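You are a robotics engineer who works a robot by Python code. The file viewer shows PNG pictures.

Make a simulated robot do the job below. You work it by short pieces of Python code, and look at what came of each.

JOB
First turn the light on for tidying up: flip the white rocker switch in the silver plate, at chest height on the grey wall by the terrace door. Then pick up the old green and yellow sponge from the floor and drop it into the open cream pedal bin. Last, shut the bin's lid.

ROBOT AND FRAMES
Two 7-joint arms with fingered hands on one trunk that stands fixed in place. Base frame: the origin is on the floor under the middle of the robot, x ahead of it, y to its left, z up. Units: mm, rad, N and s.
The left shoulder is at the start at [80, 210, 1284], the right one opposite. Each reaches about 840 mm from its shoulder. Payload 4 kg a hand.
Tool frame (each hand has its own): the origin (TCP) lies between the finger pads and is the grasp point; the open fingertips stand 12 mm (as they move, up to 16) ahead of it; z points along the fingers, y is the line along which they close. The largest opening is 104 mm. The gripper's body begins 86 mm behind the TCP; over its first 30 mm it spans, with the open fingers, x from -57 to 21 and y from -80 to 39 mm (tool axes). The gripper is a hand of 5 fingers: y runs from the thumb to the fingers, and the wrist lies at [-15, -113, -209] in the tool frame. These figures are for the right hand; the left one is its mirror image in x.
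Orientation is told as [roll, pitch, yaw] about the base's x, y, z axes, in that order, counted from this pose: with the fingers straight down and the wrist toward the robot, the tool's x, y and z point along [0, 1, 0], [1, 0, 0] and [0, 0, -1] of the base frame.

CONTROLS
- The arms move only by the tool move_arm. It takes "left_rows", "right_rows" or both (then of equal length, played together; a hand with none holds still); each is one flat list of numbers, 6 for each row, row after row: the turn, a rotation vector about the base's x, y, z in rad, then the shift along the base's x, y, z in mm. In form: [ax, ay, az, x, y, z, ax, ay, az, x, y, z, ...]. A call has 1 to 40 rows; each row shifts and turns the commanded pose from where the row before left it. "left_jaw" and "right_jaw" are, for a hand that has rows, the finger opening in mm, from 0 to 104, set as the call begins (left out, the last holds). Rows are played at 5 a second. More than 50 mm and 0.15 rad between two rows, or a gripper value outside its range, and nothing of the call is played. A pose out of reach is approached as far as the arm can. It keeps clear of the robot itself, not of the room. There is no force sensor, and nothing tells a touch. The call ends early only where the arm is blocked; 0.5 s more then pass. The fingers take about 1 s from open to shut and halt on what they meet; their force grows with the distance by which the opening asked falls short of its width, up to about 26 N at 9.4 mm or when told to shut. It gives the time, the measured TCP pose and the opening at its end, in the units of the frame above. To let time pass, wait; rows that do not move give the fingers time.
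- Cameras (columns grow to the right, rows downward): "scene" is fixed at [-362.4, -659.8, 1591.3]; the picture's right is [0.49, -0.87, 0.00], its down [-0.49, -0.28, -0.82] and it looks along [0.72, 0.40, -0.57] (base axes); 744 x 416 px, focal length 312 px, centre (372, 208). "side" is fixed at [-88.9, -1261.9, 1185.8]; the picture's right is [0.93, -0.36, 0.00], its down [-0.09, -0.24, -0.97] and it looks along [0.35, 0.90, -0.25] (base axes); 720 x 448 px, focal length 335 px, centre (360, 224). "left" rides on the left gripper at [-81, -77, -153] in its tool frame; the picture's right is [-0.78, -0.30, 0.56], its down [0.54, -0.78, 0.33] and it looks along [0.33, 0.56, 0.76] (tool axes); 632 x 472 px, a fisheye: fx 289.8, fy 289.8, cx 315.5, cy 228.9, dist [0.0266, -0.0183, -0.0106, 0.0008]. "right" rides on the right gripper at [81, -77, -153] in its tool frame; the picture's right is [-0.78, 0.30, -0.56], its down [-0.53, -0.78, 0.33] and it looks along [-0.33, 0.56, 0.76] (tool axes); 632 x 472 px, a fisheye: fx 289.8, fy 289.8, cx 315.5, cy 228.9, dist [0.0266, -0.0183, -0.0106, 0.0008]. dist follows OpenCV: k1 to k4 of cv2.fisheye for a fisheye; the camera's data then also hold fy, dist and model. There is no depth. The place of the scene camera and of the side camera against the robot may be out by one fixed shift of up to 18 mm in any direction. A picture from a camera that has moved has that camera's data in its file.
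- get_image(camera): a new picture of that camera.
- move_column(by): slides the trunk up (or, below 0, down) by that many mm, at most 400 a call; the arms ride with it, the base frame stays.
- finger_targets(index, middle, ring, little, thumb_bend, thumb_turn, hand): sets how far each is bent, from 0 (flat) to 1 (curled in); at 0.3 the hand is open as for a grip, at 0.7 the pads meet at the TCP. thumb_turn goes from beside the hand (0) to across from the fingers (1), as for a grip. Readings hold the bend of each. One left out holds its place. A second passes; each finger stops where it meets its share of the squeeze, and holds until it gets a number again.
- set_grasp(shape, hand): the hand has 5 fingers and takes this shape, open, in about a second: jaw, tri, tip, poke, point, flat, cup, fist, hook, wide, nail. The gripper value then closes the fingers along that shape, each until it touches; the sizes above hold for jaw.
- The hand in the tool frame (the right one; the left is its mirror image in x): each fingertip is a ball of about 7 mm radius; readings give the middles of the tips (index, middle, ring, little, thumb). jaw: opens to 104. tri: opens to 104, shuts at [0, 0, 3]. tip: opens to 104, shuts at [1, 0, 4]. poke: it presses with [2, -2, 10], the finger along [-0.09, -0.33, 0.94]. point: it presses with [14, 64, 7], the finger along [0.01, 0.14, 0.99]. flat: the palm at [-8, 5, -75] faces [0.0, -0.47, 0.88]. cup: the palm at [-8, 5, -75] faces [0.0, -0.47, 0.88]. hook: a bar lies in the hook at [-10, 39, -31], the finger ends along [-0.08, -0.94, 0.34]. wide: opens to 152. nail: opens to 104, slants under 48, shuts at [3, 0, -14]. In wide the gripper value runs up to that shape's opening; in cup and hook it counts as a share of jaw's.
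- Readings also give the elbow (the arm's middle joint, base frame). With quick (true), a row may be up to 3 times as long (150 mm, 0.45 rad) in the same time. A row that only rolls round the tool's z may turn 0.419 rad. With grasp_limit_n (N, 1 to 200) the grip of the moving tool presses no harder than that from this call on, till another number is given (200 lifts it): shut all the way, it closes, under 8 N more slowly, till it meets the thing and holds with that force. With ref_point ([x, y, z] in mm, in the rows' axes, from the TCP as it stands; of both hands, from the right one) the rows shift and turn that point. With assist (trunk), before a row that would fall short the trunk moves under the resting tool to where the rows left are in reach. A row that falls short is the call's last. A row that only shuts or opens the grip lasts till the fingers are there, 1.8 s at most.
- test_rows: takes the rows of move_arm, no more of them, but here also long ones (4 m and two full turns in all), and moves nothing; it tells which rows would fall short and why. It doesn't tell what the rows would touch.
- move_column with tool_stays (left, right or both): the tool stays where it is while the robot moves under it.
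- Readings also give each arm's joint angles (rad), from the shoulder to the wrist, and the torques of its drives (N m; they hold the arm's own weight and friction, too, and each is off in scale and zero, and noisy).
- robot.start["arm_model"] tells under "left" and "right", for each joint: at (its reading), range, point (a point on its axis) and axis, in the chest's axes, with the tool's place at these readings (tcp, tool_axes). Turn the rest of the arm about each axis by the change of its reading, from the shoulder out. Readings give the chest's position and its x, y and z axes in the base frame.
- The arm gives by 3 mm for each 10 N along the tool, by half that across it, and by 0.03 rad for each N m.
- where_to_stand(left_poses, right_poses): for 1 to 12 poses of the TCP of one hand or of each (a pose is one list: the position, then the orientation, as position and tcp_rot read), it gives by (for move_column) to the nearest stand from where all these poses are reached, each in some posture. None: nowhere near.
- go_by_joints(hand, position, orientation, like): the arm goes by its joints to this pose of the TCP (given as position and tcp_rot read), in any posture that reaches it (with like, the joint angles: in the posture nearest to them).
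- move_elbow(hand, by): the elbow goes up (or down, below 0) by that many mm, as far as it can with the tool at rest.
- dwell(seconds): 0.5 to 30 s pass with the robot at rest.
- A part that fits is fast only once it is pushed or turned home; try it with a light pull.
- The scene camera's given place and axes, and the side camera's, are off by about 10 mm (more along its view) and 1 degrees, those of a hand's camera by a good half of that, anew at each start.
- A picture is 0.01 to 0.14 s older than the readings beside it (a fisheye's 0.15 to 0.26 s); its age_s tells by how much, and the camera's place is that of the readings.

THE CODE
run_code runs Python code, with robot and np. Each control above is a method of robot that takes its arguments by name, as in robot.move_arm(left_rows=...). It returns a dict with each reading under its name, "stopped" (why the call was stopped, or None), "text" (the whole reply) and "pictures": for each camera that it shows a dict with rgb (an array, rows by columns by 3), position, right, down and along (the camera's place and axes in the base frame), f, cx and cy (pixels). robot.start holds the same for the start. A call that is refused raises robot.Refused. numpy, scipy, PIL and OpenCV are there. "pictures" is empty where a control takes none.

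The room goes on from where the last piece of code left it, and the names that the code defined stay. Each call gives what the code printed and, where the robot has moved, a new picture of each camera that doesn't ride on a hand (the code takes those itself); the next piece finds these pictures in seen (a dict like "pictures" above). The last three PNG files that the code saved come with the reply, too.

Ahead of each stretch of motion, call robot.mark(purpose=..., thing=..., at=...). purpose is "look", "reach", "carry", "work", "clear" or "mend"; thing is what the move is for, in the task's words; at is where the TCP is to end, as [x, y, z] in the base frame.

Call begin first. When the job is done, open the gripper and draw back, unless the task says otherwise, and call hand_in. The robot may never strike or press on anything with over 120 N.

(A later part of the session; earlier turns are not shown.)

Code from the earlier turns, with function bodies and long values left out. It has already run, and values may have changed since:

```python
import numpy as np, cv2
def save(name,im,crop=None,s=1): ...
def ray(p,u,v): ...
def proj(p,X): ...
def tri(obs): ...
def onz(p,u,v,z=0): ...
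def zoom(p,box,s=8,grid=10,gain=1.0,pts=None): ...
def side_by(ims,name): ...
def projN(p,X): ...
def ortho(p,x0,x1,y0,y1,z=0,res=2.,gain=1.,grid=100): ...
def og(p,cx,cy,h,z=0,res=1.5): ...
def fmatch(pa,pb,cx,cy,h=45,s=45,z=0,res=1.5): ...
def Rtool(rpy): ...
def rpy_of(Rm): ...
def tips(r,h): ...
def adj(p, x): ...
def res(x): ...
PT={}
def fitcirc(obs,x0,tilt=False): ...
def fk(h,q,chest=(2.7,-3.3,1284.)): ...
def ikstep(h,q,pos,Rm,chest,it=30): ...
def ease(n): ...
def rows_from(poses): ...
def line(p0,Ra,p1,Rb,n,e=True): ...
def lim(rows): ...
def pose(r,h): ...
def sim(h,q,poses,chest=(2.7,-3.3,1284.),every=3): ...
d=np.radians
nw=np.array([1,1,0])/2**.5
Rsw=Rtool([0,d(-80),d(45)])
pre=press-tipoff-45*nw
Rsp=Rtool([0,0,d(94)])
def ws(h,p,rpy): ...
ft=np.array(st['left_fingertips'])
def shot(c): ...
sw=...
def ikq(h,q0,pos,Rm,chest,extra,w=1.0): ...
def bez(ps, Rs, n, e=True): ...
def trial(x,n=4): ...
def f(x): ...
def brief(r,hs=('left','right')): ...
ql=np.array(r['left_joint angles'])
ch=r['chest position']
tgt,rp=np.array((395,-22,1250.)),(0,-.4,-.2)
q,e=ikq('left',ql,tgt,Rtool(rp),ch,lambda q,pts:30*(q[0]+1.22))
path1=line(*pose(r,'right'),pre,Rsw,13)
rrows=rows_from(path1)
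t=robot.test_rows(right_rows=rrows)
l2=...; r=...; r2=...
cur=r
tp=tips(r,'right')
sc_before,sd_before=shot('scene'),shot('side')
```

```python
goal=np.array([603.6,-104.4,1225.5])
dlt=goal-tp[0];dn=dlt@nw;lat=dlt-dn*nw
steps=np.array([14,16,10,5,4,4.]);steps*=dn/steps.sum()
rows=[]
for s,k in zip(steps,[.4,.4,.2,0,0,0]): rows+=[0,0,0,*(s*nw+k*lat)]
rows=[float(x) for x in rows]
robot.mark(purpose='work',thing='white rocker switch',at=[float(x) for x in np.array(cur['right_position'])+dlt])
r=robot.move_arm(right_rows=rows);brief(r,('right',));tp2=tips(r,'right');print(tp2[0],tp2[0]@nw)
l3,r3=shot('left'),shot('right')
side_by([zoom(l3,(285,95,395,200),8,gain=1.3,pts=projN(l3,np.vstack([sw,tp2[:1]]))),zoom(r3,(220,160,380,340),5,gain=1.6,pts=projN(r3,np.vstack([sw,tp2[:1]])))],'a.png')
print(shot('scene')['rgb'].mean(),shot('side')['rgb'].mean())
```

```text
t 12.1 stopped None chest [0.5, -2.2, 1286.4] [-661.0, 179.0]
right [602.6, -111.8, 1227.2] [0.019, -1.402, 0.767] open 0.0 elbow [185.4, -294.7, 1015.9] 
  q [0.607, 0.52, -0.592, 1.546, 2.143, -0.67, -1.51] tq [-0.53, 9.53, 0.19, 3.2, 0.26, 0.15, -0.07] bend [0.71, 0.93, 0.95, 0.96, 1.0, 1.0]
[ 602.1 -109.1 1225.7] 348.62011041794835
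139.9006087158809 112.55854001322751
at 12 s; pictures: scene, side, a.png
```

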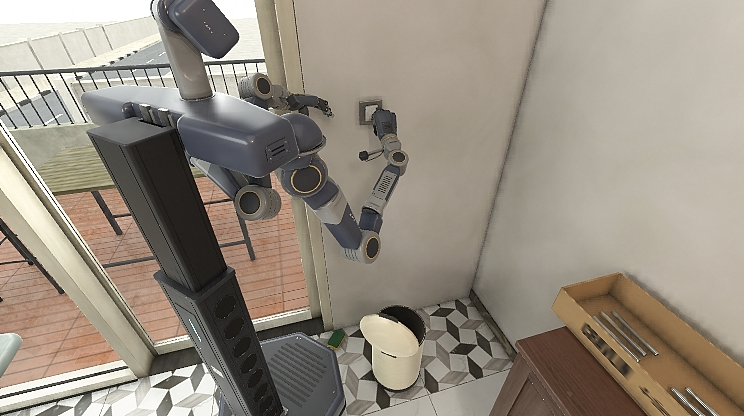

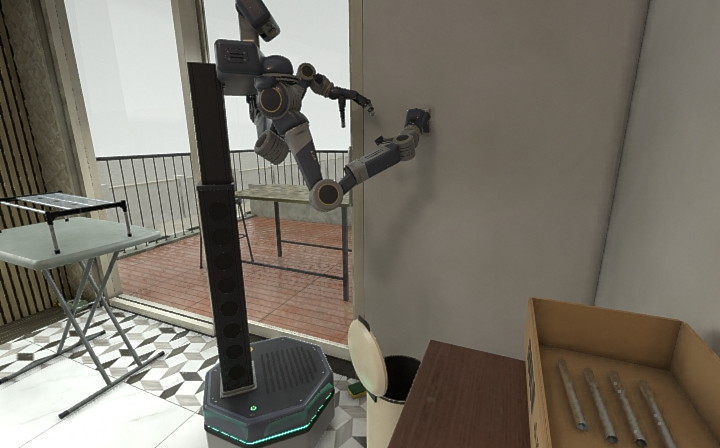

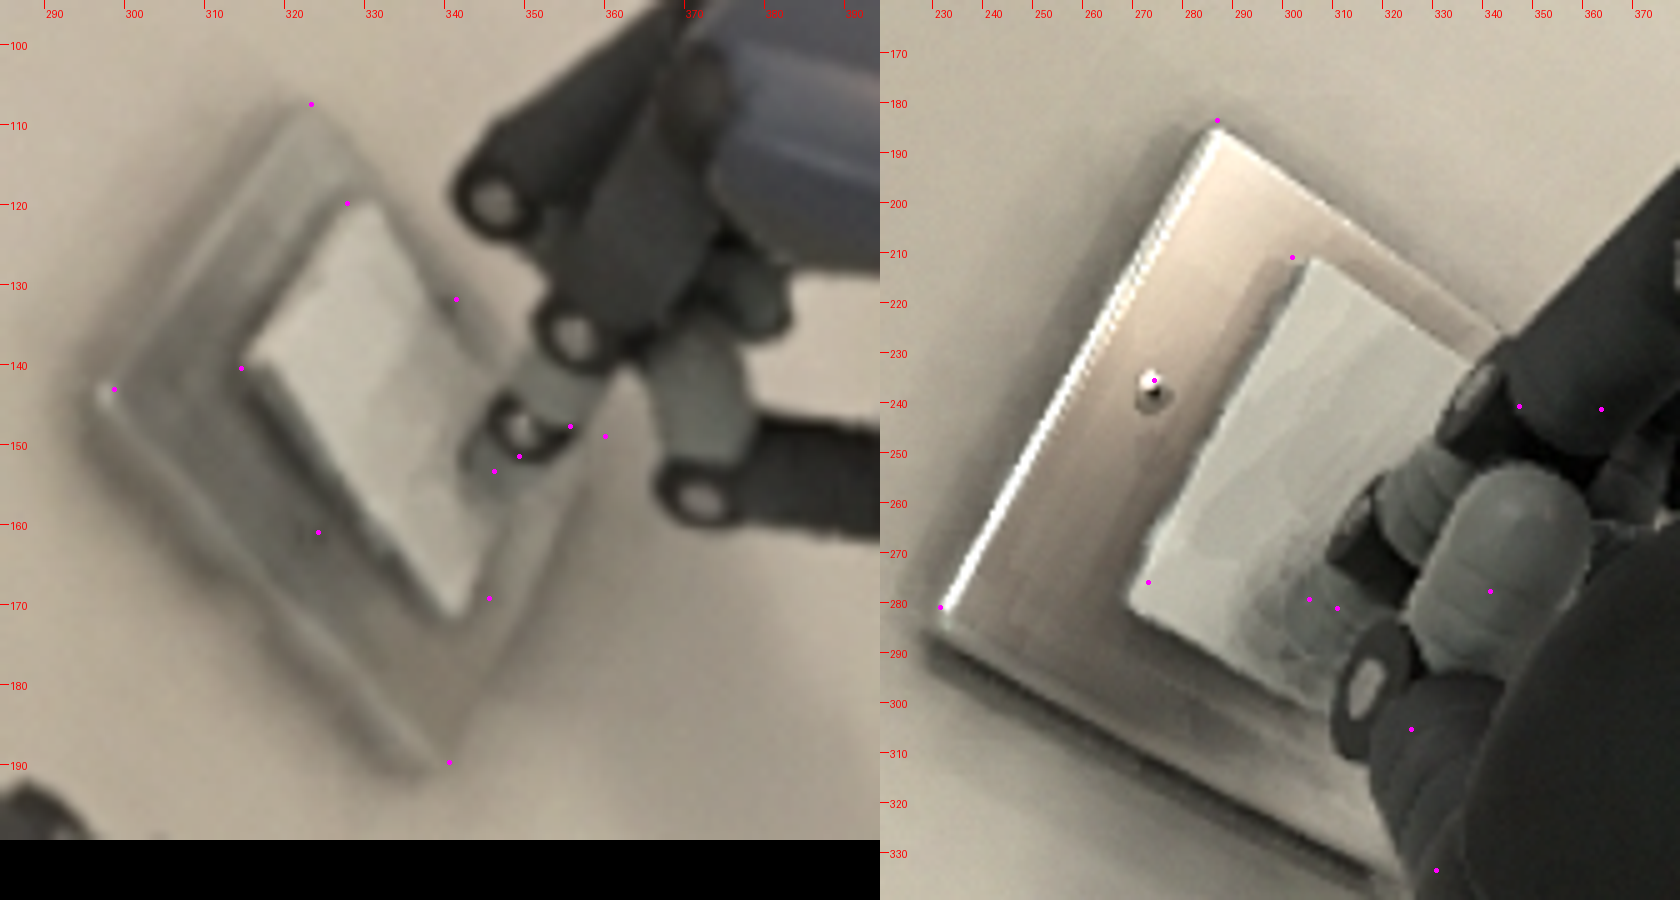

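```python
cur=r;ch=cur['chest position'];qr=np.array(cur['right_joint angles'])
pr,Rr=pose(cur,'right')
hov=np.array([387,8,680.])
path2=bez([pr,pr-130*nw,np.array([400,-60,950.]),hov],[Rr,Rr,Rtool([0,d(-20),d(80)]),Rsp],22)
print(lim(rows_from(path2)))
q2=sim('right',qr,path2,ch,every=2)
hp=np.array([[-58,62,-42],[-43,64,-19],[6,66,3],[0,-66,2],[81,-77,-153],[2,-2,10]])
print([round(((p+hp@Rm.T)@nw).max()) for p,Rm in path2])
def segd(P,a,b):
    t=np.clip((P-a)@(b-a)/((b-a)@(b-a)),0,1);return np.linalg.norm(P-a-t*(b-a))
for ey in (-260,-230,-200,-180,-160,-140):
    q,e=ikq('right',q2,hov,Rsp,ch,lambda q,pts:(pts[3][1]-ey)*.2)
    pts=fk('right',q,ch)[2]
    print(ey,np.round(q,2).tolist(),round(e,1),pts[3],pts[5],'lid edge',round(segd(np.array([286,-221.]),pts[3][:2],pts[5][:2])))
print(robot.test_rows(right_rows=rows_from(path2))['text'])
save('a.png',shot('side'),crop=(230,60,460,260),s=5)
```

```text
(22, np.float64(0.121), np.float64(43.1))
0 [ 602.6 -111.8 1227.2] q [0.6, 0.52, -0.58, 1.52, 2.16, -0.69, -1.53] elb [ 183.7 -295.9 1019.2] wr [ 453.8 -281.6 1150.4] e0.000
2 [ 586.7 -125.3 1224.5] q [0.68, 0.49, -0.6, 1.57, 2.12, -0.73, -1.47] elb [ 169.9 -297.7 1014.8] wr [ 438.4 -296.5 1150. ] e0.000
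4 [ 564.8 -136.9 1212.9] q [0.77, 0.45, -0.63, 1.63, 2.06, -0.82, -1.4] elb [ 152.5 -298.6 1009.8] wr [ 419.1 -314.1 1148. ] e0.000
6 [ 538.3 -141.6 1187.5] q [0.88, 0.4, -0.67, 1.68, 1.97, -0.95, -1.33] elb [ 134.2 -296.9 1005. ] wr [ 399.  -330.1 1143.4] e0.000
8 [ 509.1 -136.8 1145.9] q [0.98, 0.35, -0.72, 1.71, 1.85, -1.11, -1.29] elb [ 117.8 -291.7 1000.7] wr [ 382.5 -338.6 1135.3] e0.000
10 [ 479.4 -122.3 1088.6] q [1.04, 0.3, -0.78, 1.72, 1.7, -1.27, -1.29] elb [ 105.  -283.2  996.9] wr [ 373.6 -333.3 1122.2] e0.000
12 [ 451.7  -99.9 1018.5] q [1.06, 0.25, -0.87, 1.71, 1.5, -1.39, -1.33] elb [  95.6 -272.   993.5] wr [ 373.8 -309.7 1100.9] e0.000
14 [428.  -73.4 941. ] q [1.03, 0.21, -0.97, 1.65, 1.29, -1.42, -1.39] elb [  90.6 -262.   991.3] wr [ 381.  -269.3 1068.5] e0.000
16 [409.7 -46.5 862.2] q [0.93, 0.21, -1.07, 1.52, 1.12, -1.34, -1.43] elb [  95.2 -262.   991.6] wr [ 390.9 -219.5 1025.2] e0.000
18 [397.3 -22.8 788.6] q [0.76, 0.27, -1.14, 1.32, 1.06, -1.19, -1.43] elb [ 117.6 -272.2  995.7] wr [ 399.8 -170.6  975.7] e0.000
20 [390.2  -4.3 726.3] q [0.53, 0.36, -1.16, 1.09, 1.09, -1.02, -1.44] elb [ 153.3 -274.8 1003.5] wr [ 406.2 -130.9  927.7] e0.000
22 [387.   8. 680.] q [0.3, 0.43, -1.14, 0.86, 1.19, -0.89, -1.48] elb [ 185.3 -262.4 1011.3] wr [ 409.9 -104.1  889.2] e0.000
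[361, 351, 341, 330, 320, 310, 303, 297, 293, 290, 290, 290, 296, 303, 310, 318, 326, 335, 343, 349, 355, 360, 364]
-260 [0.29, 0.42, -1.1, 0.86, 1.17, -0.9, -1.48] 0.0 [ 182.9 -260.  1009.9] [ 409.9 -104.1  889.2] lid edge 26
-230 [0.09, 0.33, -0.67, 0.86, 0.95, -1.0, -1.55] 0.0 [ 159.7 -230.   998.5] [ 409.9 -104.1  889.2] lid edge 49
-200 [-0.2, 0.29, -0.17, 0.86, 0.78, -1.07, -1.63] 0.0 [ 145.  -200.   994.2] [ 409.9 -104.1  889.2] lid edge 68
-180 [-0.42, 0.29, 0.17, 0.86, 0.67, -1.12, -1.68] 0.0 [ 138.6 -180.   994.1] [ 409.9 -104.1  889.2] lid edge 79
-160 [-0.61, 0.31, 0.48, 0.86, 0.56, -1.15, -1.73] 0.0 [ 134.5 -160.   996. ] [ 409.9 -104.1  889.2] lid edge 90
-140 [-0.76, 0.34, 0.75, 0.86, 0.45, -1.18, -1.79] 0.0 [ 132.6 -140.   999.8] [ 409.9 -104.1  889.2] lid edge 100
every row is in reach
right fingertips at the last pose, as now bent (base frame): [[386.0, 9.0, 677.0], [398.0, 8.0, 726.0], [414.0, 6.0, 734.0], [426.0, 6.0, 741.0], [383.0, 8.0, 720.0]]
at 12 s; pictures: scene, side, a.png
```

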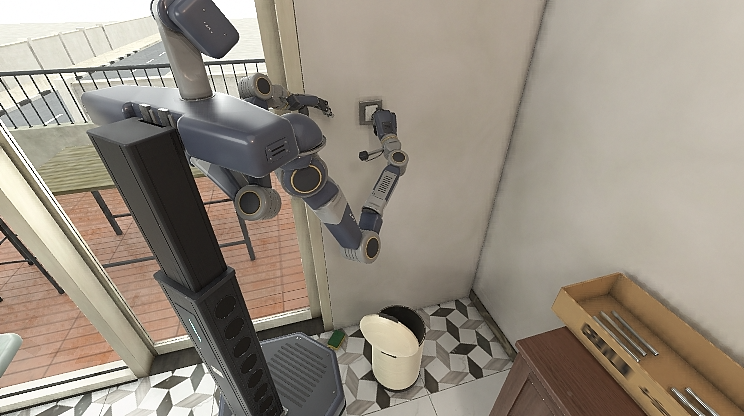

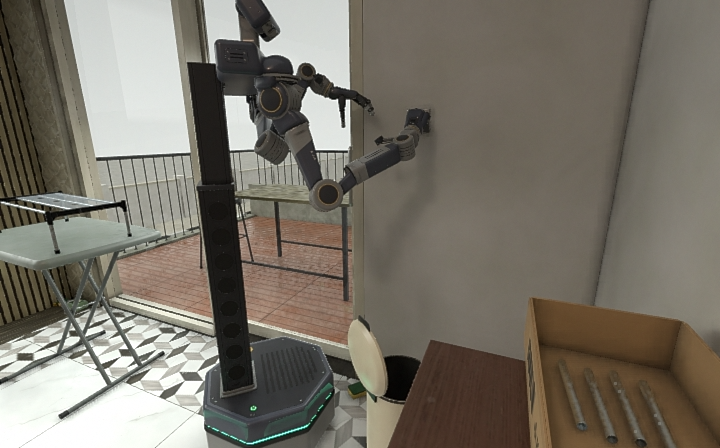

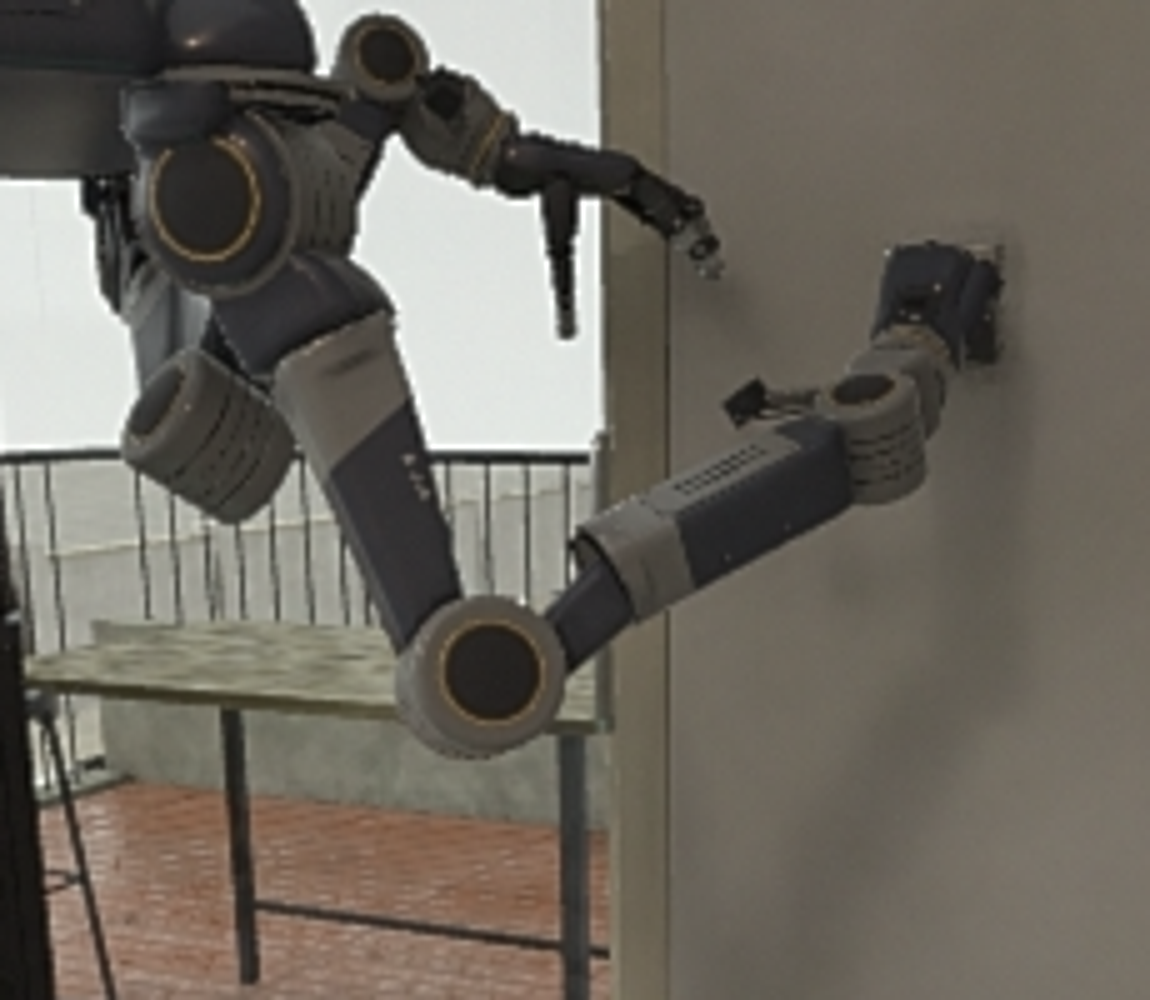

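```python
robot.mark(purpose='reach',thing='green and yellow sponge',at=[389.,15.,15.])
hov=np.array([384,4,680.])
path2=bez([pr,pr-130*nw,np.array([400,-60,950.]),hov],[Rr,Rr,Rtool([0,d(-20),d(80)]),Rsp],21)
r=robot.move_arm(right_rows=rows_from(path2));brief(r)
if not r['stopped']:
    r=robot.set_grasp(shape='jaw',hand='right');brief(r,('right',))
r4=shot('right');l4=shot('left')
spc=np.array([PT[k] for k in PT if k.startswith('sp_')])
zoom(r4,(0,0,632,472),2,grid=50,gain=1.2,pts=projN(r4,spc)).save('a.png')
zoom(l4,(285,95,395,200),6,gain=1.2,pts=projN(l4,sw)).save('b.png')
```

```text
t 16.8 stopped None chest [2.7, -0.9, 1286.7] [-661.0, 179.0]
left [394.6, -20.8, 1250.5] [0.001, -0.396, -0.203] open 103.6 elbow [68.6, -59.7, 1152.0] 
  q [-1.569, 1.162, 0.649, 2.149, -1.148, -1.6, -0.342] tq [-0.6, 10.04, -2.25, 0.15, 0.59, 1.14, -0.2] bend [0.3, 0.3, 0.3, 0.3, 0.3, 0.97]
right [385.3, 6.9, 680.1] [-0.003, 0.006, 1.637] open 0.0 elbow [178.1, -265.6, 1005.6] 
  q [0.323, 0.401, -1.121, 0.897, 1.124, -0.901, -1.463] tq [1.19, 6.83, 1.13, 4.39, 0.75, -0.09, 0.02] bend [0.71, 0.93, 0.95, 0.96, 1.0, 1.0]
t 17.7 stopped None chest [2.5, -1.1, 1286.7] [-661.0, 179.0]
right [385.6, 7.6, 680.1] [-0.003, 0.004, 1.638] open 94.9 elbow [178.4, -264.1, 1007.8] 
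  q [0.325, 0.4, -1.122, 0.901, 1.122, -0.904, -1.461] tq [1.0, 7.26, 1.33, 4.16, 0.91, -0.04, 0.02] bend [0.31, 0.35, 0.37, 0.39, 0.33, 0.97]
at 18 s; pictures: scene, side, a.png, b.png
```

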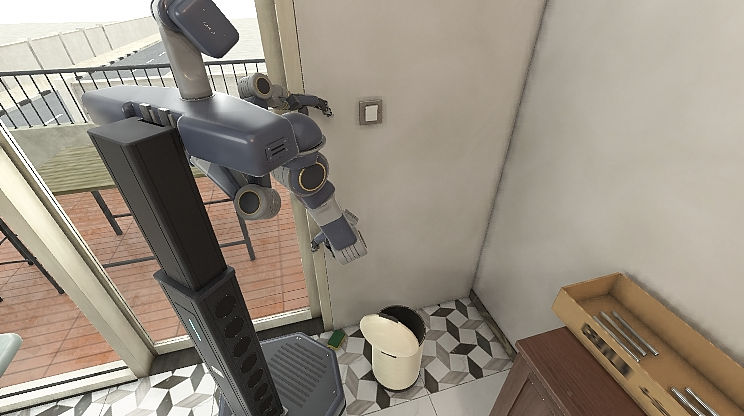

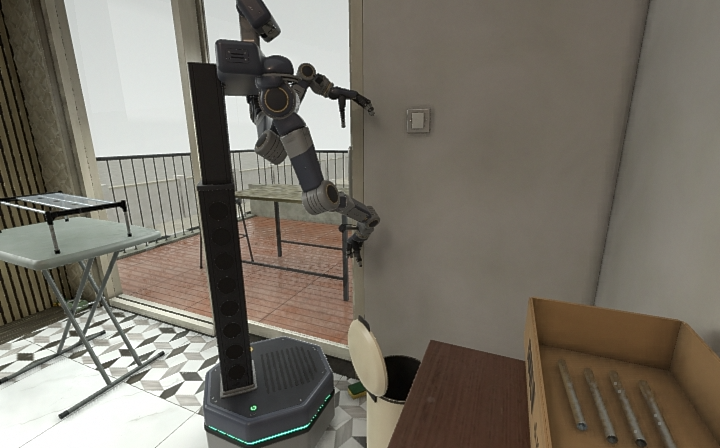

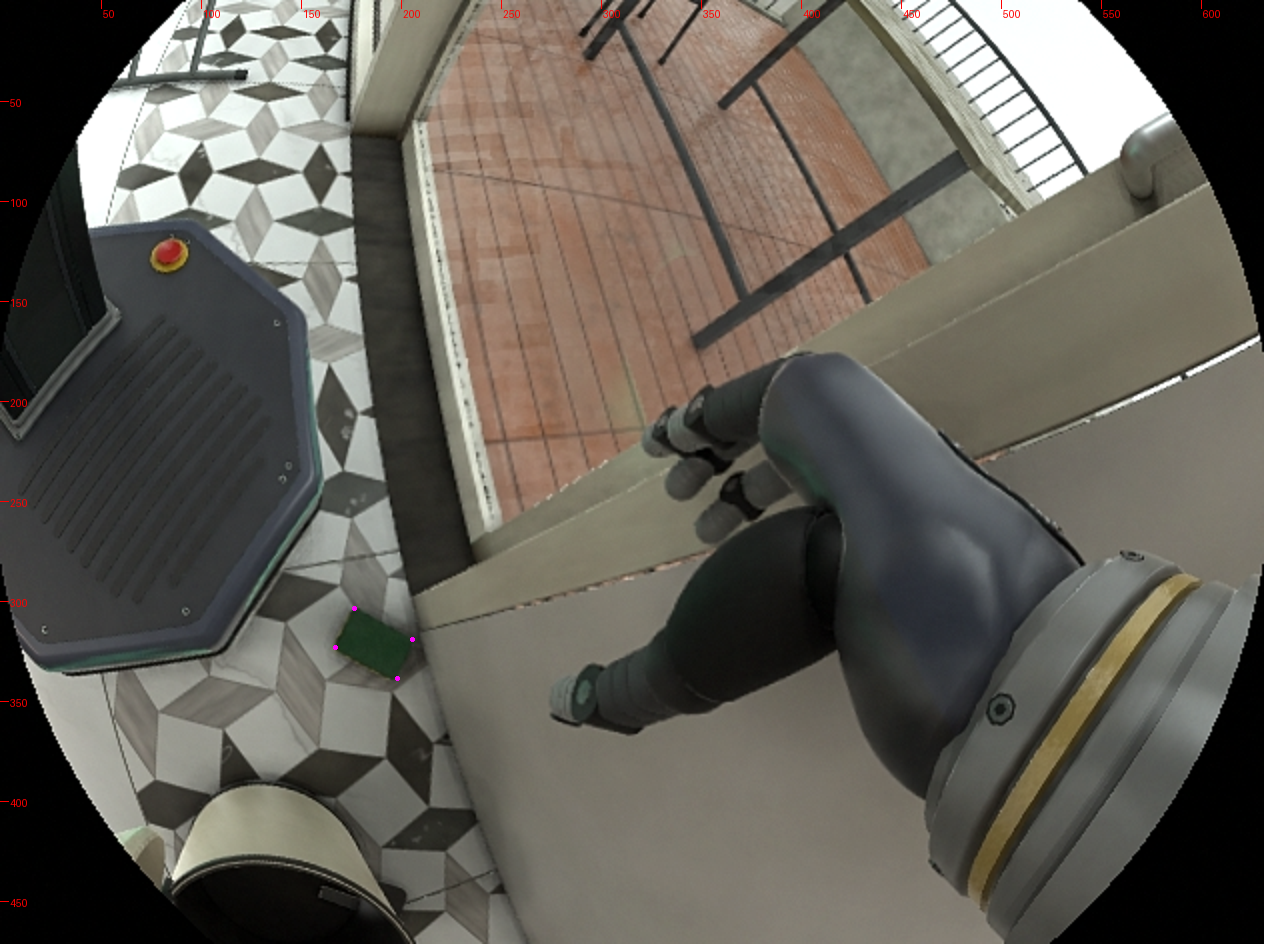

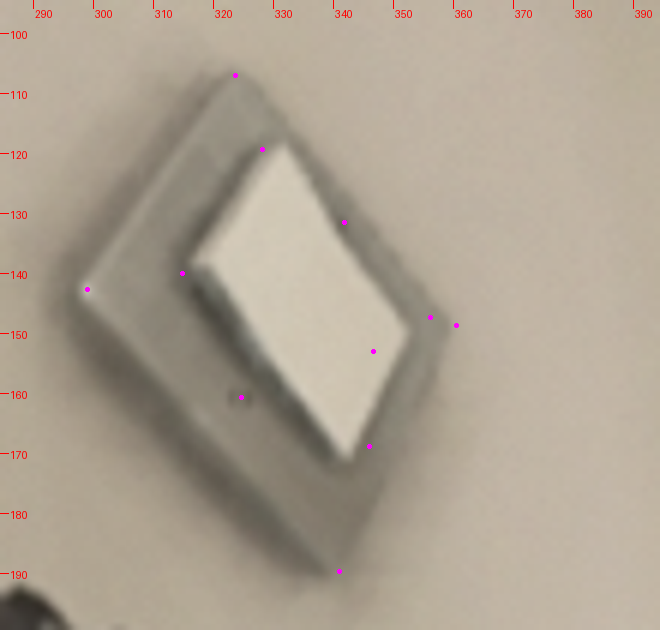

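```python
r=robot.move_elbow(hand='right',by=-25);brief(r);print(r['text'].split('\n')[-1])
q=np.array(r['right_joint angles']);pts=fk('right',q,r['chest position'])[2]
print(pts[3],pts[5],'lid edge',segd(np.array([286,-221.]),pts[3][:2],pts[5][:2]))
print(tips(r,'right'),tips(r,'right')@nw)
```

```text
t 18.8 stopped None chest [2.5, -1.1, 1287.0] [-661.0, 179.0]
left [394.7, -21.0, 1250.6] [0.001, -0.396, -0.203] open 103.6 elbow [68.1, -57.7, 1153.1] 
  q [-1.569, 1.162, 0.651, 2.149, -1.148, -1.599, -0.342] tq [-1.21, 9.22, -1.98, 0.41, 0.63, 1.27, -0.15] bend [0.3, 0.3, 0.3, 0.3, 0.3, 0.97]
right [385.4, 7.7, 680.1] [-0.003, 0.004, 1.64] open 96.4 elbow [160.4, -238.6, 995.0] 
  q [0.175, 0.326, -0.792, 0.897, 0.969, -0.983, -1.518] tq [1.14, 7.59, 0.52, 3.99, 0.85, 0.02, 0.03] bend [0.31, 0.3, 0.3, 0.3, 0.33, 0.97]
chest axes: [[1.0, 0.0, -0.0017], [0.0, 1.0, 0.0007], [0.0017, -0.0007, 1.0]]
[ 159.5 -237.4  999.2] [ 406.2 -102.8  892.4] lid edge 46.170700466415845
[[376.   65.4 676.7]
 [392.7  67.3 676.2]
 [409.2  68.2 678. ]
 [424.1  67.9 699.6]
 [388.7 -52.6 678.1]] [312.1 325.3 337.5 347.9 237.6]
at 19 s; pictures: scene, side
```

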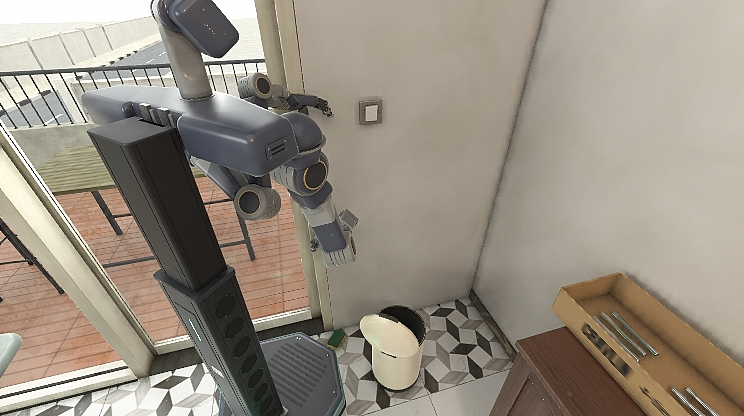

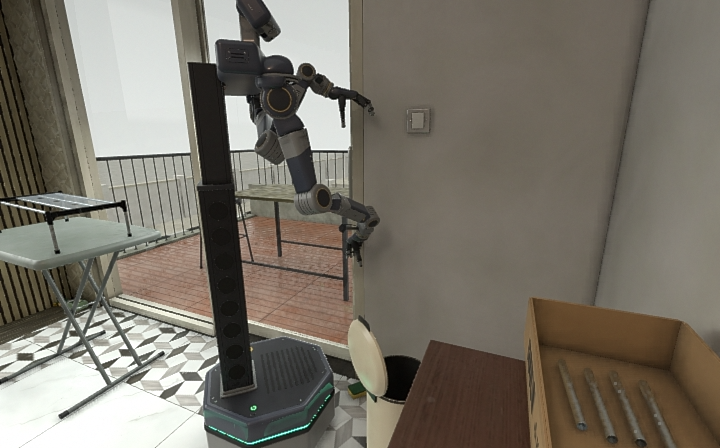

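```python
cur=r;qr=np.array(cur['right_joint angles']);ch=np.array(cur['chest position']);pr,Rr=pose(cur,'right')
hx=np.array([0.075,-0.997,0]);fw=np.array([0.997,0.075,0]);up=np.array([0,0,1.])
lup=np.cos(d(6))*up-np.sin(d(6))*fw
lc=np.array([296,-344,478.]);aa=np.linspace(0,2*np.pi,72)
lidpts=np.vstack([lc+125*(np.outer(np.cos(aa),hx)+np.outer(np.sin(aa),lup))+o*fw for o in (4,-8)]+[lc+k*(np.outer(np.cos(aa),hx)+np.outer(np.sin(aa),lup))-14*fw for k in (100,60,20)])
binpts=np.vstack([np.c_[432+123*np.cos(aa),-335+123*np.sin(aa),np.full(72,z)] for z in (346,300,250,200,150,100)])
def segD(Ps,a,b):
    t=np.clip((Ps-a)@(b-a)/((b-a)@(b-a)),0,1);return np.linalg.norm(Ps-a-np.outer(t,b-a),axis=1).min()
def based(X):
    h=max(X[0]-262,(X[0]+abs(X[1])-372)/2**.5,abs(X[1])-262);v=X[2]-222
    return np.hypot(max(h,0),max(v,0)) if max(h,v)>0 else max(h,v)
def clear(q,chest):
    p,Rm,pts,ax=fk('right',q,chest)
    fa=pts[5]-ax[4]*np.sign(ax[4]@(pts[5]-pts[4]))*230
    cam=p+Rm@[81,-77,-153]
    o={}
    for nm,Ps in (('lid',lidpts),('bin',binpts)):
        o[nm]=round(min(segD(Ps,fa,pts[5])-39,segD(Ps,pts[3]-ax[3]*25,pts[3]+ax[3]*25)-55,segD(Ps,pts[1],pts[3])-45,segD(Ps,pts[5]-ax[5]*20,pts[5]+ax[5]*20)-40,segD(Ps,cam,pts[6])-22,segD(Ps,pts[5],p+Rm@[-15,0,-90])-45))
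    o['camBase']=round(based(cam)-24);o['elbBase']=round(based(pts[3])-62);o['faBase']=round(min(based(fa+s*(pts[5]-fa)) for s in np.linspace(0,1,8))-39)
    return o
def desc(q,z0,z1):
    cs=[clear(q,[ch[0],ch[1],z]) for z in np.linspace(z0,z1,30)]
    return {k:min(c[k] for c in cs) for k in cs[0]}
print('as is',desc(qr,1287,630))
for side in [(345,40,680),(345,40,775),(335,45,790),(355,35,760)]:
    q=qr.copy()
    for p,Rm in line(pr,Rr,side,Rsp,5): q,e=ikstep('right',q,p,Rm,ch)
    zc=max(632,1287-(side[2]-125))
    print(side,fk('right',q,ch)[2][3],desc(q,1287,zc))
    if side[2]>700:
        c2=[ch[0],ch[1],632];s0=np.array(side)-[0,0,1287-632]
        for p,Rm in bez([s0,np.array([389,15,95.]),np.array([389,15,14.])],[Rsp]*3,6):
            q,e=ikstep('right',q,p,Rm,c2);print('   ',p,fk('right',q,c2)[2][3],clear(q,c2))
```

```text
as is {'lid': 6, 'bin': 55, 'camBase': 22, 'elbBase': 59, 'faBase': 50}
(345, 40, 680) [ 135.2 -231.7  993.1] {'lid': 34, 'bin': 92, 'camBase': 33, 'elbBase': 154, 'faBase': 110}
(345, 40, 775) [ 114.2 -233.3  990. ] {'lid': 39, 'bin': 92, 'camBase': 33, 'elbBase': 56, 'faBase': 84}
    [345.  40. 120.] [ 114.2 -233.3  335. ] {'lid': 81, 'bin': 93, 'camBase': 28, 'elbBase': 51, 'faBase': 79}
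    [355.   34.3 113.2] [ 122.2 -235.4  336.2] {'lid': 76, 'bin': 84, 'camBase': 24, 'elbBase': 52, 'faBase': 78}
    [367.2  27.4 100.3] [ 132.9 -237.7  338.2] {'lid': 70, 'bin': 75, 'camBase': 19, 'elbBase': 54, 'faBase': 75}
    [378.   21.2  81. ] [ 144.4 -239.3  340.7] {'lid': 66, 'bin': 67, 'camBase': 18, 'elbBase': 57, 'faBase': 69}
    [385.1  17.2  57.1] [ 155.8 -239.2  343.4] {'lid': 64, 'bin': 60, 'camBase': 24, 'elbBase': 60, 'faBase': 62}
    [388.4  15.4  32.7] [ 166.6 -237.   346.2] {'lid': 61, 'bin': 58, 'camBase': 27, 'elbBase': 64, 'faBase': 54}
    [389.  15.  14.] [ 175.1 -233.5  348.6] {'lid': 51, 'bin': 58, 'camBase': 28, 'elbBase': 67, 'faBase': 49}
(335, 45, 790) [ 106.4 -231.5  989.1] {'lid': 47, 'bin': 99, 'camBase': 42, 'elbBase': 50, 'faBase': 87}
    [335.  45. 135.] [ 106.4 -231.5  334.1] {'lid': 84, 'bin': 100, 'camBase': 42, 'elbBase': 50, 'faBase': 87}
    [347.2  38.2 124.8] [ 115.6 -234.   335.3] {'lid': 78, 'bin': 91, 'camBase': 33, 'elbBase': 51, 'faBase': 83}
    [362.3  29.9 107.7] [ 128.2 -237.   337.3] {'lid': 72, 'bin': 78, 'camBase': 22, 'elbBase': 53, 'faBase': 77}
    [375.5  22.5  84.8] [ 141.7 -239.2  340.1] {'lid': 67, 'bin': 69, 'camBase': 17, 'elbBase': 56, 'faBase': 70}
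    [384.3  17.6  58.4] [ 154.8 -239.5  343.2] {'lid': 64, 'bin': 61, 'camBase': 23, 'elbBase': 60, 'faBase': 62}
    [388.2  15.4  32.9] [ 166.6 -237.2  346.2] {'lid': 61, 'bin': 58, 'camBase': 27, 'elbBase': 64, 'faBase': 54}
    [389.  15.  14.] [ 175.3 -233.7  348.7] {'lid': 51, 'bin': 58, 'camBase': 28, 'elbBase': 67, 'faBase': 49}
(355, 35, 760) [ 123.1 -235.2  991.4] {'lid': 32, 'bin': 85, 'camBase': 35, 'elbBase': 72, 'faBase': 92}
    [355.  35. 105.] [ 123.1 -235.2  336.4] {'lid': 78, 'bin': 85, 'camBase': 16, 'elbBase': 52, 'faBase': 73}
    [362.7  30.5 101.6] [ 129.4 -236.7  337.5] {'lid': 73, 'bin': 79, 'camBase': 17, 'elbBase': 53, 'faBase': 73}
    [372.2  24.9  92.8] [ 137.8 -238.4  339.2] {'lid': 68, 'bin': 72, 'camBase': 18, 'elbBase': 55, 'faBase': 73}
    [380.5  20.   77.2] [ 147.1 -239.4  341.3] {'lid': 65, 'bin': 65, 'camBase': 20, 'elbBase': 58, 'faBase': 69}
    [386.   16.8  55.8] [ 156.8 -239.   343.6] {'lid': 64, 'bin': 59, 'camBase': 25, 'elbBase': 61, 'faBase': 62}
    [388.5  15.3  32.5] [ 166.7 -236.7  346.2] {'lid': 61, 'bin': 58, 'camBase': 27, 'elbBase': 64, 'faBase': 54}
    [389.  15.  14.] [ 175.  -233.3  348.5] {'lid': 52, 'bin': 58, 'camBase': 28, 'elbBase': 67, 'faBase': 49}
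at 19 s; pictures: none, as the robot has not moved
```

```python
robot.mark(purpose='reach',thing='green and yellow sponge',at=[389.,15.,15.])
side=np.array([341,42,783.])
r=robot.move_arm(right_rows=rows_from(line(pr,Rr,side,Rsp,4)),right_jaw=86);brief(r,('right',))
q=np.array(r['right_joint angles']);dd=desc(q,1287,635);print(dd)
if not r['stopped'] and min(dd.values())>25:
    r=robot.move_column(by=-400);brief(r)
    r5=shot('right')
    zoom(r5,(0,0,632,472),2,grid=50,gain=1.2,pts=projN(r5,np.vstack([spc,lidpts[:72:3]]))).save('a.png')
    s5,d5=shot('scene'),shot('side')
    side_by([zoom(s5,(260,200,450,410),4,grid=50,pts=projN(s5,lidpts[:72:3])),zoom(d5,(260,230,450,440),4,grid=50,gain=1.3,pts=projN(d5,lidpts[:72:3]))],'b.png')
```

```text
t 20.8 stopped None chest [2.2, -0.9, 1287.0] [-661.0, 179.0]
right [341.6, 41.8, 781.9] [0.0, 0.001, 1.644] open 85.3 elbow [111.5, -230.7, 990.8] 
  q [0.241, 0.166, -0.824, 1.405, 0.714, -1.236, -1.192] tq [0.94, 5.31, 0.5, 4.29, 1.04, 0.29, -0.05] bend [0.37, 0.37, 0.37, 0.37, 0.37, 0.98]
{'lid': 43, 'bin': 97, 'camBase': 39, 'elbBase': 54, 'faBase': 88}
t 26.4 stopped None chest [1.5, 0.1, 888.0] [-261.0, 579.0]
left [393.8, -22.2, 850.9] [0.001, -0.396, -0.203] open 103.6 elbow [68.0, -57.1, 755.8] 
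  q [-1.569, 1.157, 0.651, 2.149, -1.143, -1.599, -0.339] tq [-0.47, 8.97, -2.15, 0.02, 0.55, 1.19, -0.19] bend [0.3, 0.3, 0.3, 0.3, 0.3, 0.97]
right [341.4, 43.2, 382.7] [0.0, 0.001, 1.644] open 85.3 elbow [112.6, -233.0, 591.1] 
  q [0.248, 0.168, -0.834, 1.4, 0.717, -1.23, -1.194] tq [0.15, 5.73, 0.3, 4.48, 1.01, 0.36, 0.05] bend [0.37, 0.37, 0.37, 0.37, 0.37, 0.98]
at 26 s; pictures: scene, side, a.png, b.png
```

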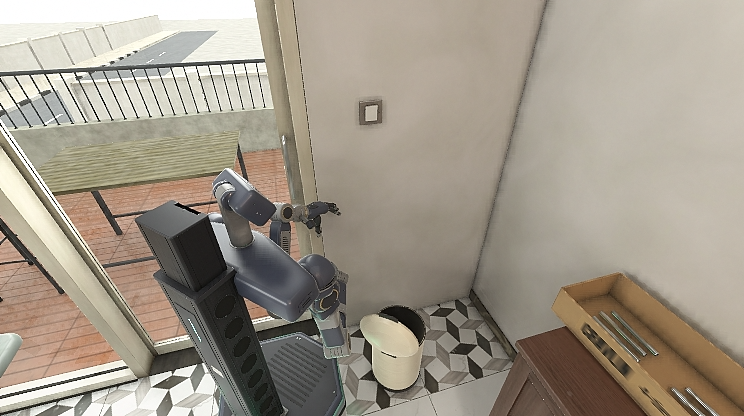

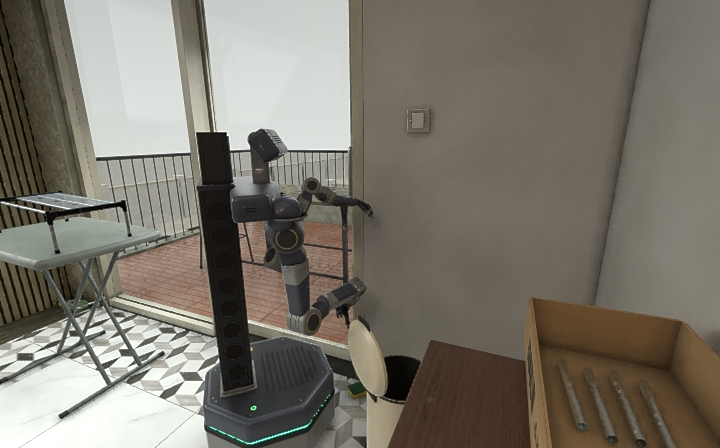

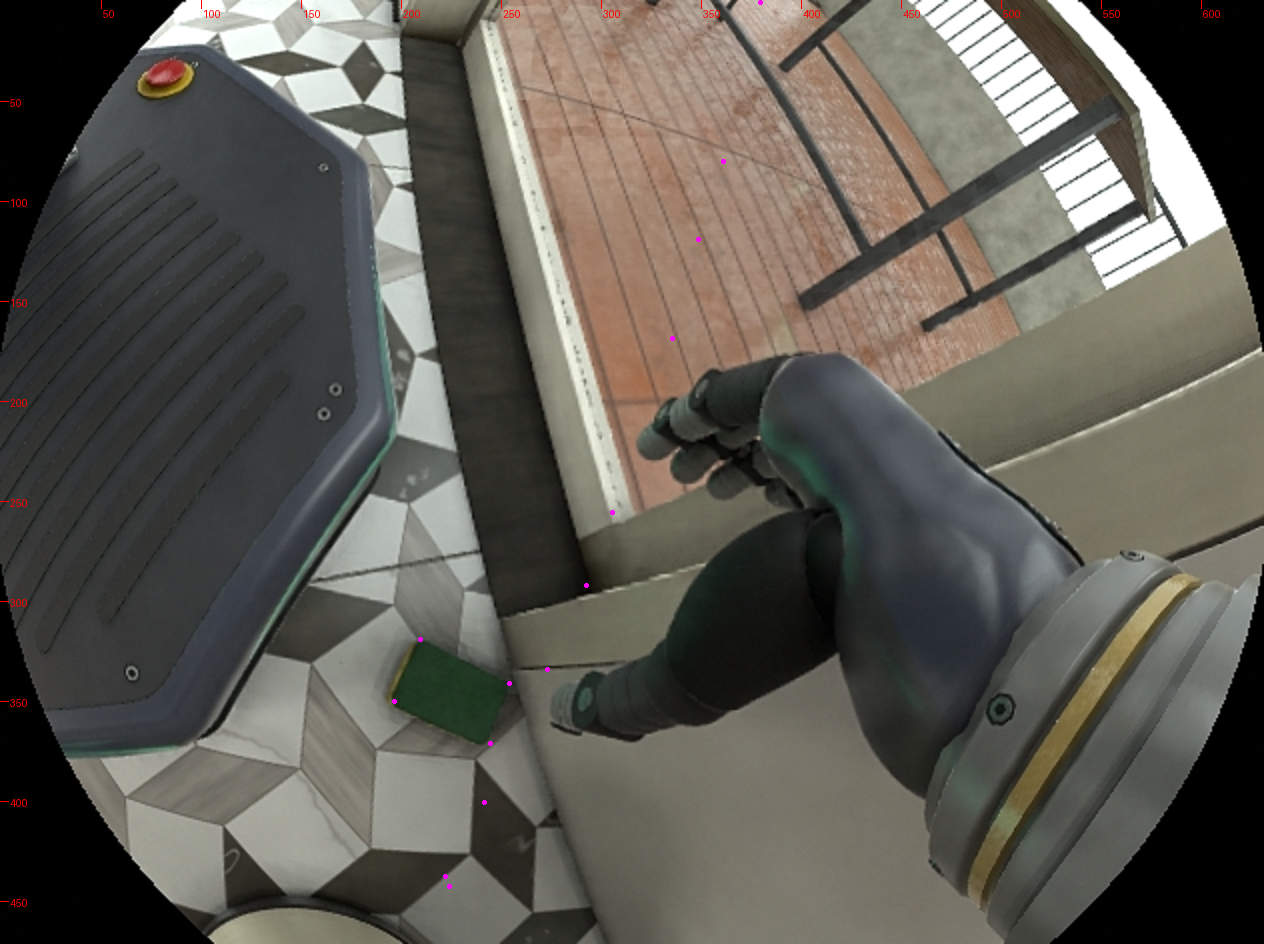

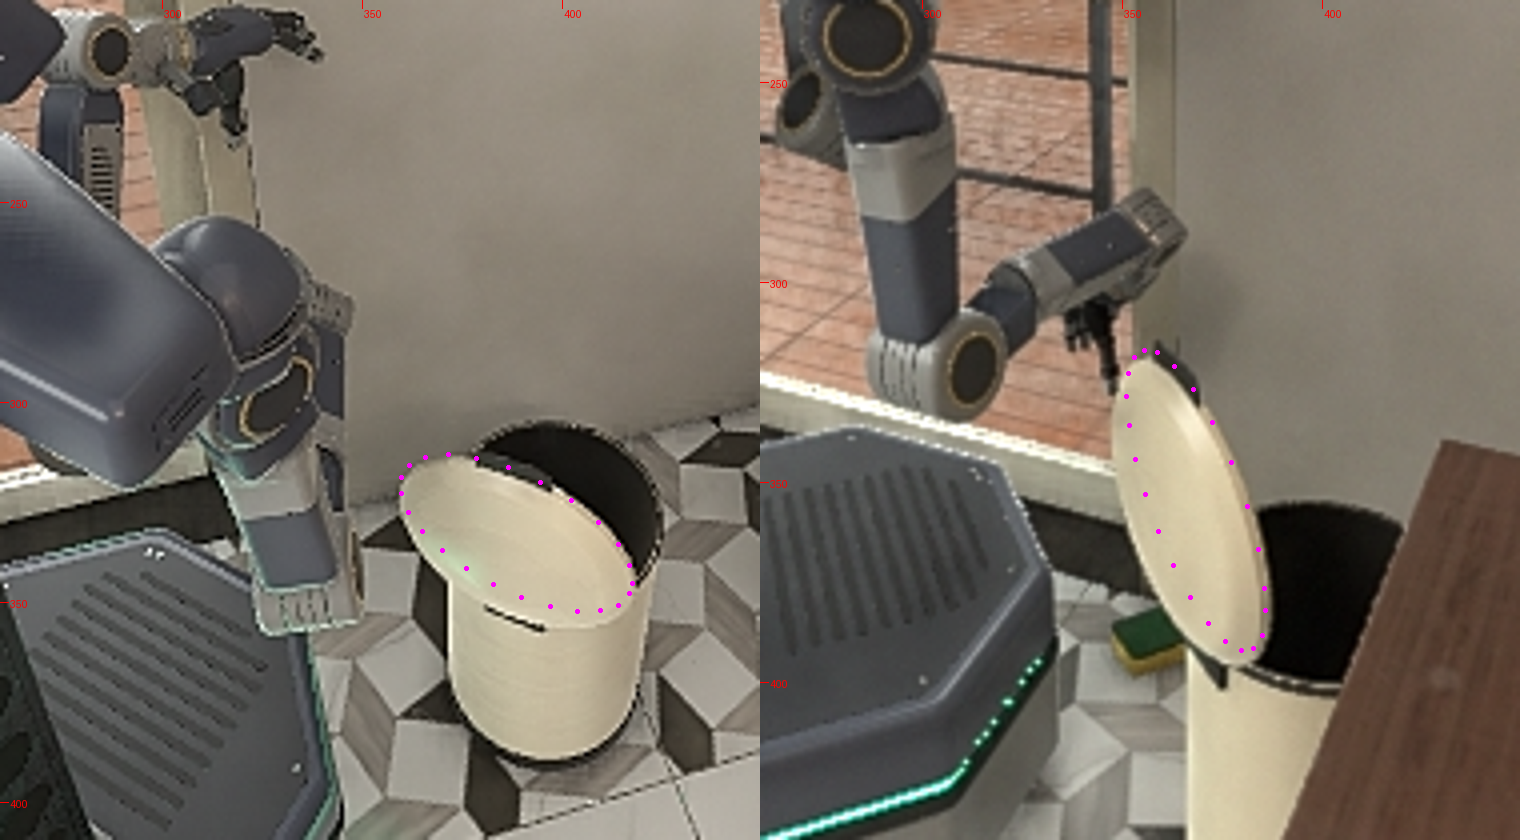

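```python
for a,b in [((92.7,305.3),(65.7,336.3)),((141,239.3),(161.7,206.7)),((138.3,161.5),(161.3,83.7))]: print('screw',tri([(r4,*a),(r5,*b)]))
for uv in [(197,215),(102,368),(150,296)]:
    print([onz(r5,*uv,z) for z in (200,170,120)])
for uv in [(210,320),(254,341.5),(244.5,371.5),(196.5,350.5)]: print('sp',onz(r5,*uv,30))
for uv in [(250,308),(258,334),(276,400),(297,455)]: X=onz(r5,*uv,0);print('wall',X,X@nw)
robot.mark(purpose='reach',thing='green and yellow sponge',at=[389.,15.,15.])
r=robot.move_column(by=-252);brief(r)
r6=shot('right')
zoom(r6,(0,0,632,472),2,grid=50,gain=1.2,pts=projN(r6,spc)).save('a.png')
s5,d5=shot('scene'),shot('side')
side_by([zoom(s5,(260,200,450,416),4,grid=50),zoom(d5,(260,230,450,440),4,grid=50,gain=1.3)],'b.png')
```

```text
screw (array([210.2, -90.7, 257.1]), [array([-0.2, -0.2]), array([0.3, 0.4])])
screw (array([212.5,  74.5, 246.1]), [array([-0.2, -0.1]), array([0.4, 0.3])])
screw (array([ 93.1, 205.6, 249.5]), [array([-0.5, -0.1]), array([0.7, 0.2])])
[array([245.1, 113.7, 200. ]), array([243.3, 127.7, 170. ]), array([240.3, 151. , 120. ])]
[array([ 250.2, -103.1,  200. ]), array([ 248.8, -108.2,  170. ]), array([ 246.6, -116.7,  120. ])]
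[array([255.3,  -2.7, 200. ]), array([254.4,   1. , 170. ]), array([252.8,   7.2, 120. ])]
sp [359.6  42.4  30. ]
sp [450.3  50.4  30. ]
sp [459.3  -7.9  30. ]
sp [364.8 -16.7  30. ]
wall [422.6 110.4   0. ] 376.8856203347733
wall [461.7  73.3   0. ] 378.30071956967555
wall [557.1 -30.3   0. ] 372.45904540076975
wall [ 656.6 -128.1    0. ] 373.71094791584613
t 30.0 stopped None chest [2.0, -1.2, 635.1] [-9.0, 831.0]
left [394.3, -20.5, 598.0] [0.001, -0.396, -0.203] open 103.6 elbow [71.3, -55.4, 501.1] 
  q [-1.567, 1.157, 0.653, 2.15, -1.143, -1.599, -0.342] tq [-1.0, 8.63, -2.3, 0.43, 0.66, 1.25, -0.11] bend [0.3, 0.3, 0.3, 0.3, 0.3, 0.97]
right [340.9, 42.8, 129.9] [0.0, 0.001, 1.644] open 85.3 elbow [112.5, -233.1, 338.5] 
  q [0.25, 0.168, -0.834, 1.401, 0.716, -1.232, -1.194] tq [0.71, 4.69, 0.41, 4.3, 0.99, 0.35, -0.07] bend [0.37, 0.37, 0.37, 0.37, 0.37, 0.98]
at 30 s; pictures: scene, side, a.png, b.png
```

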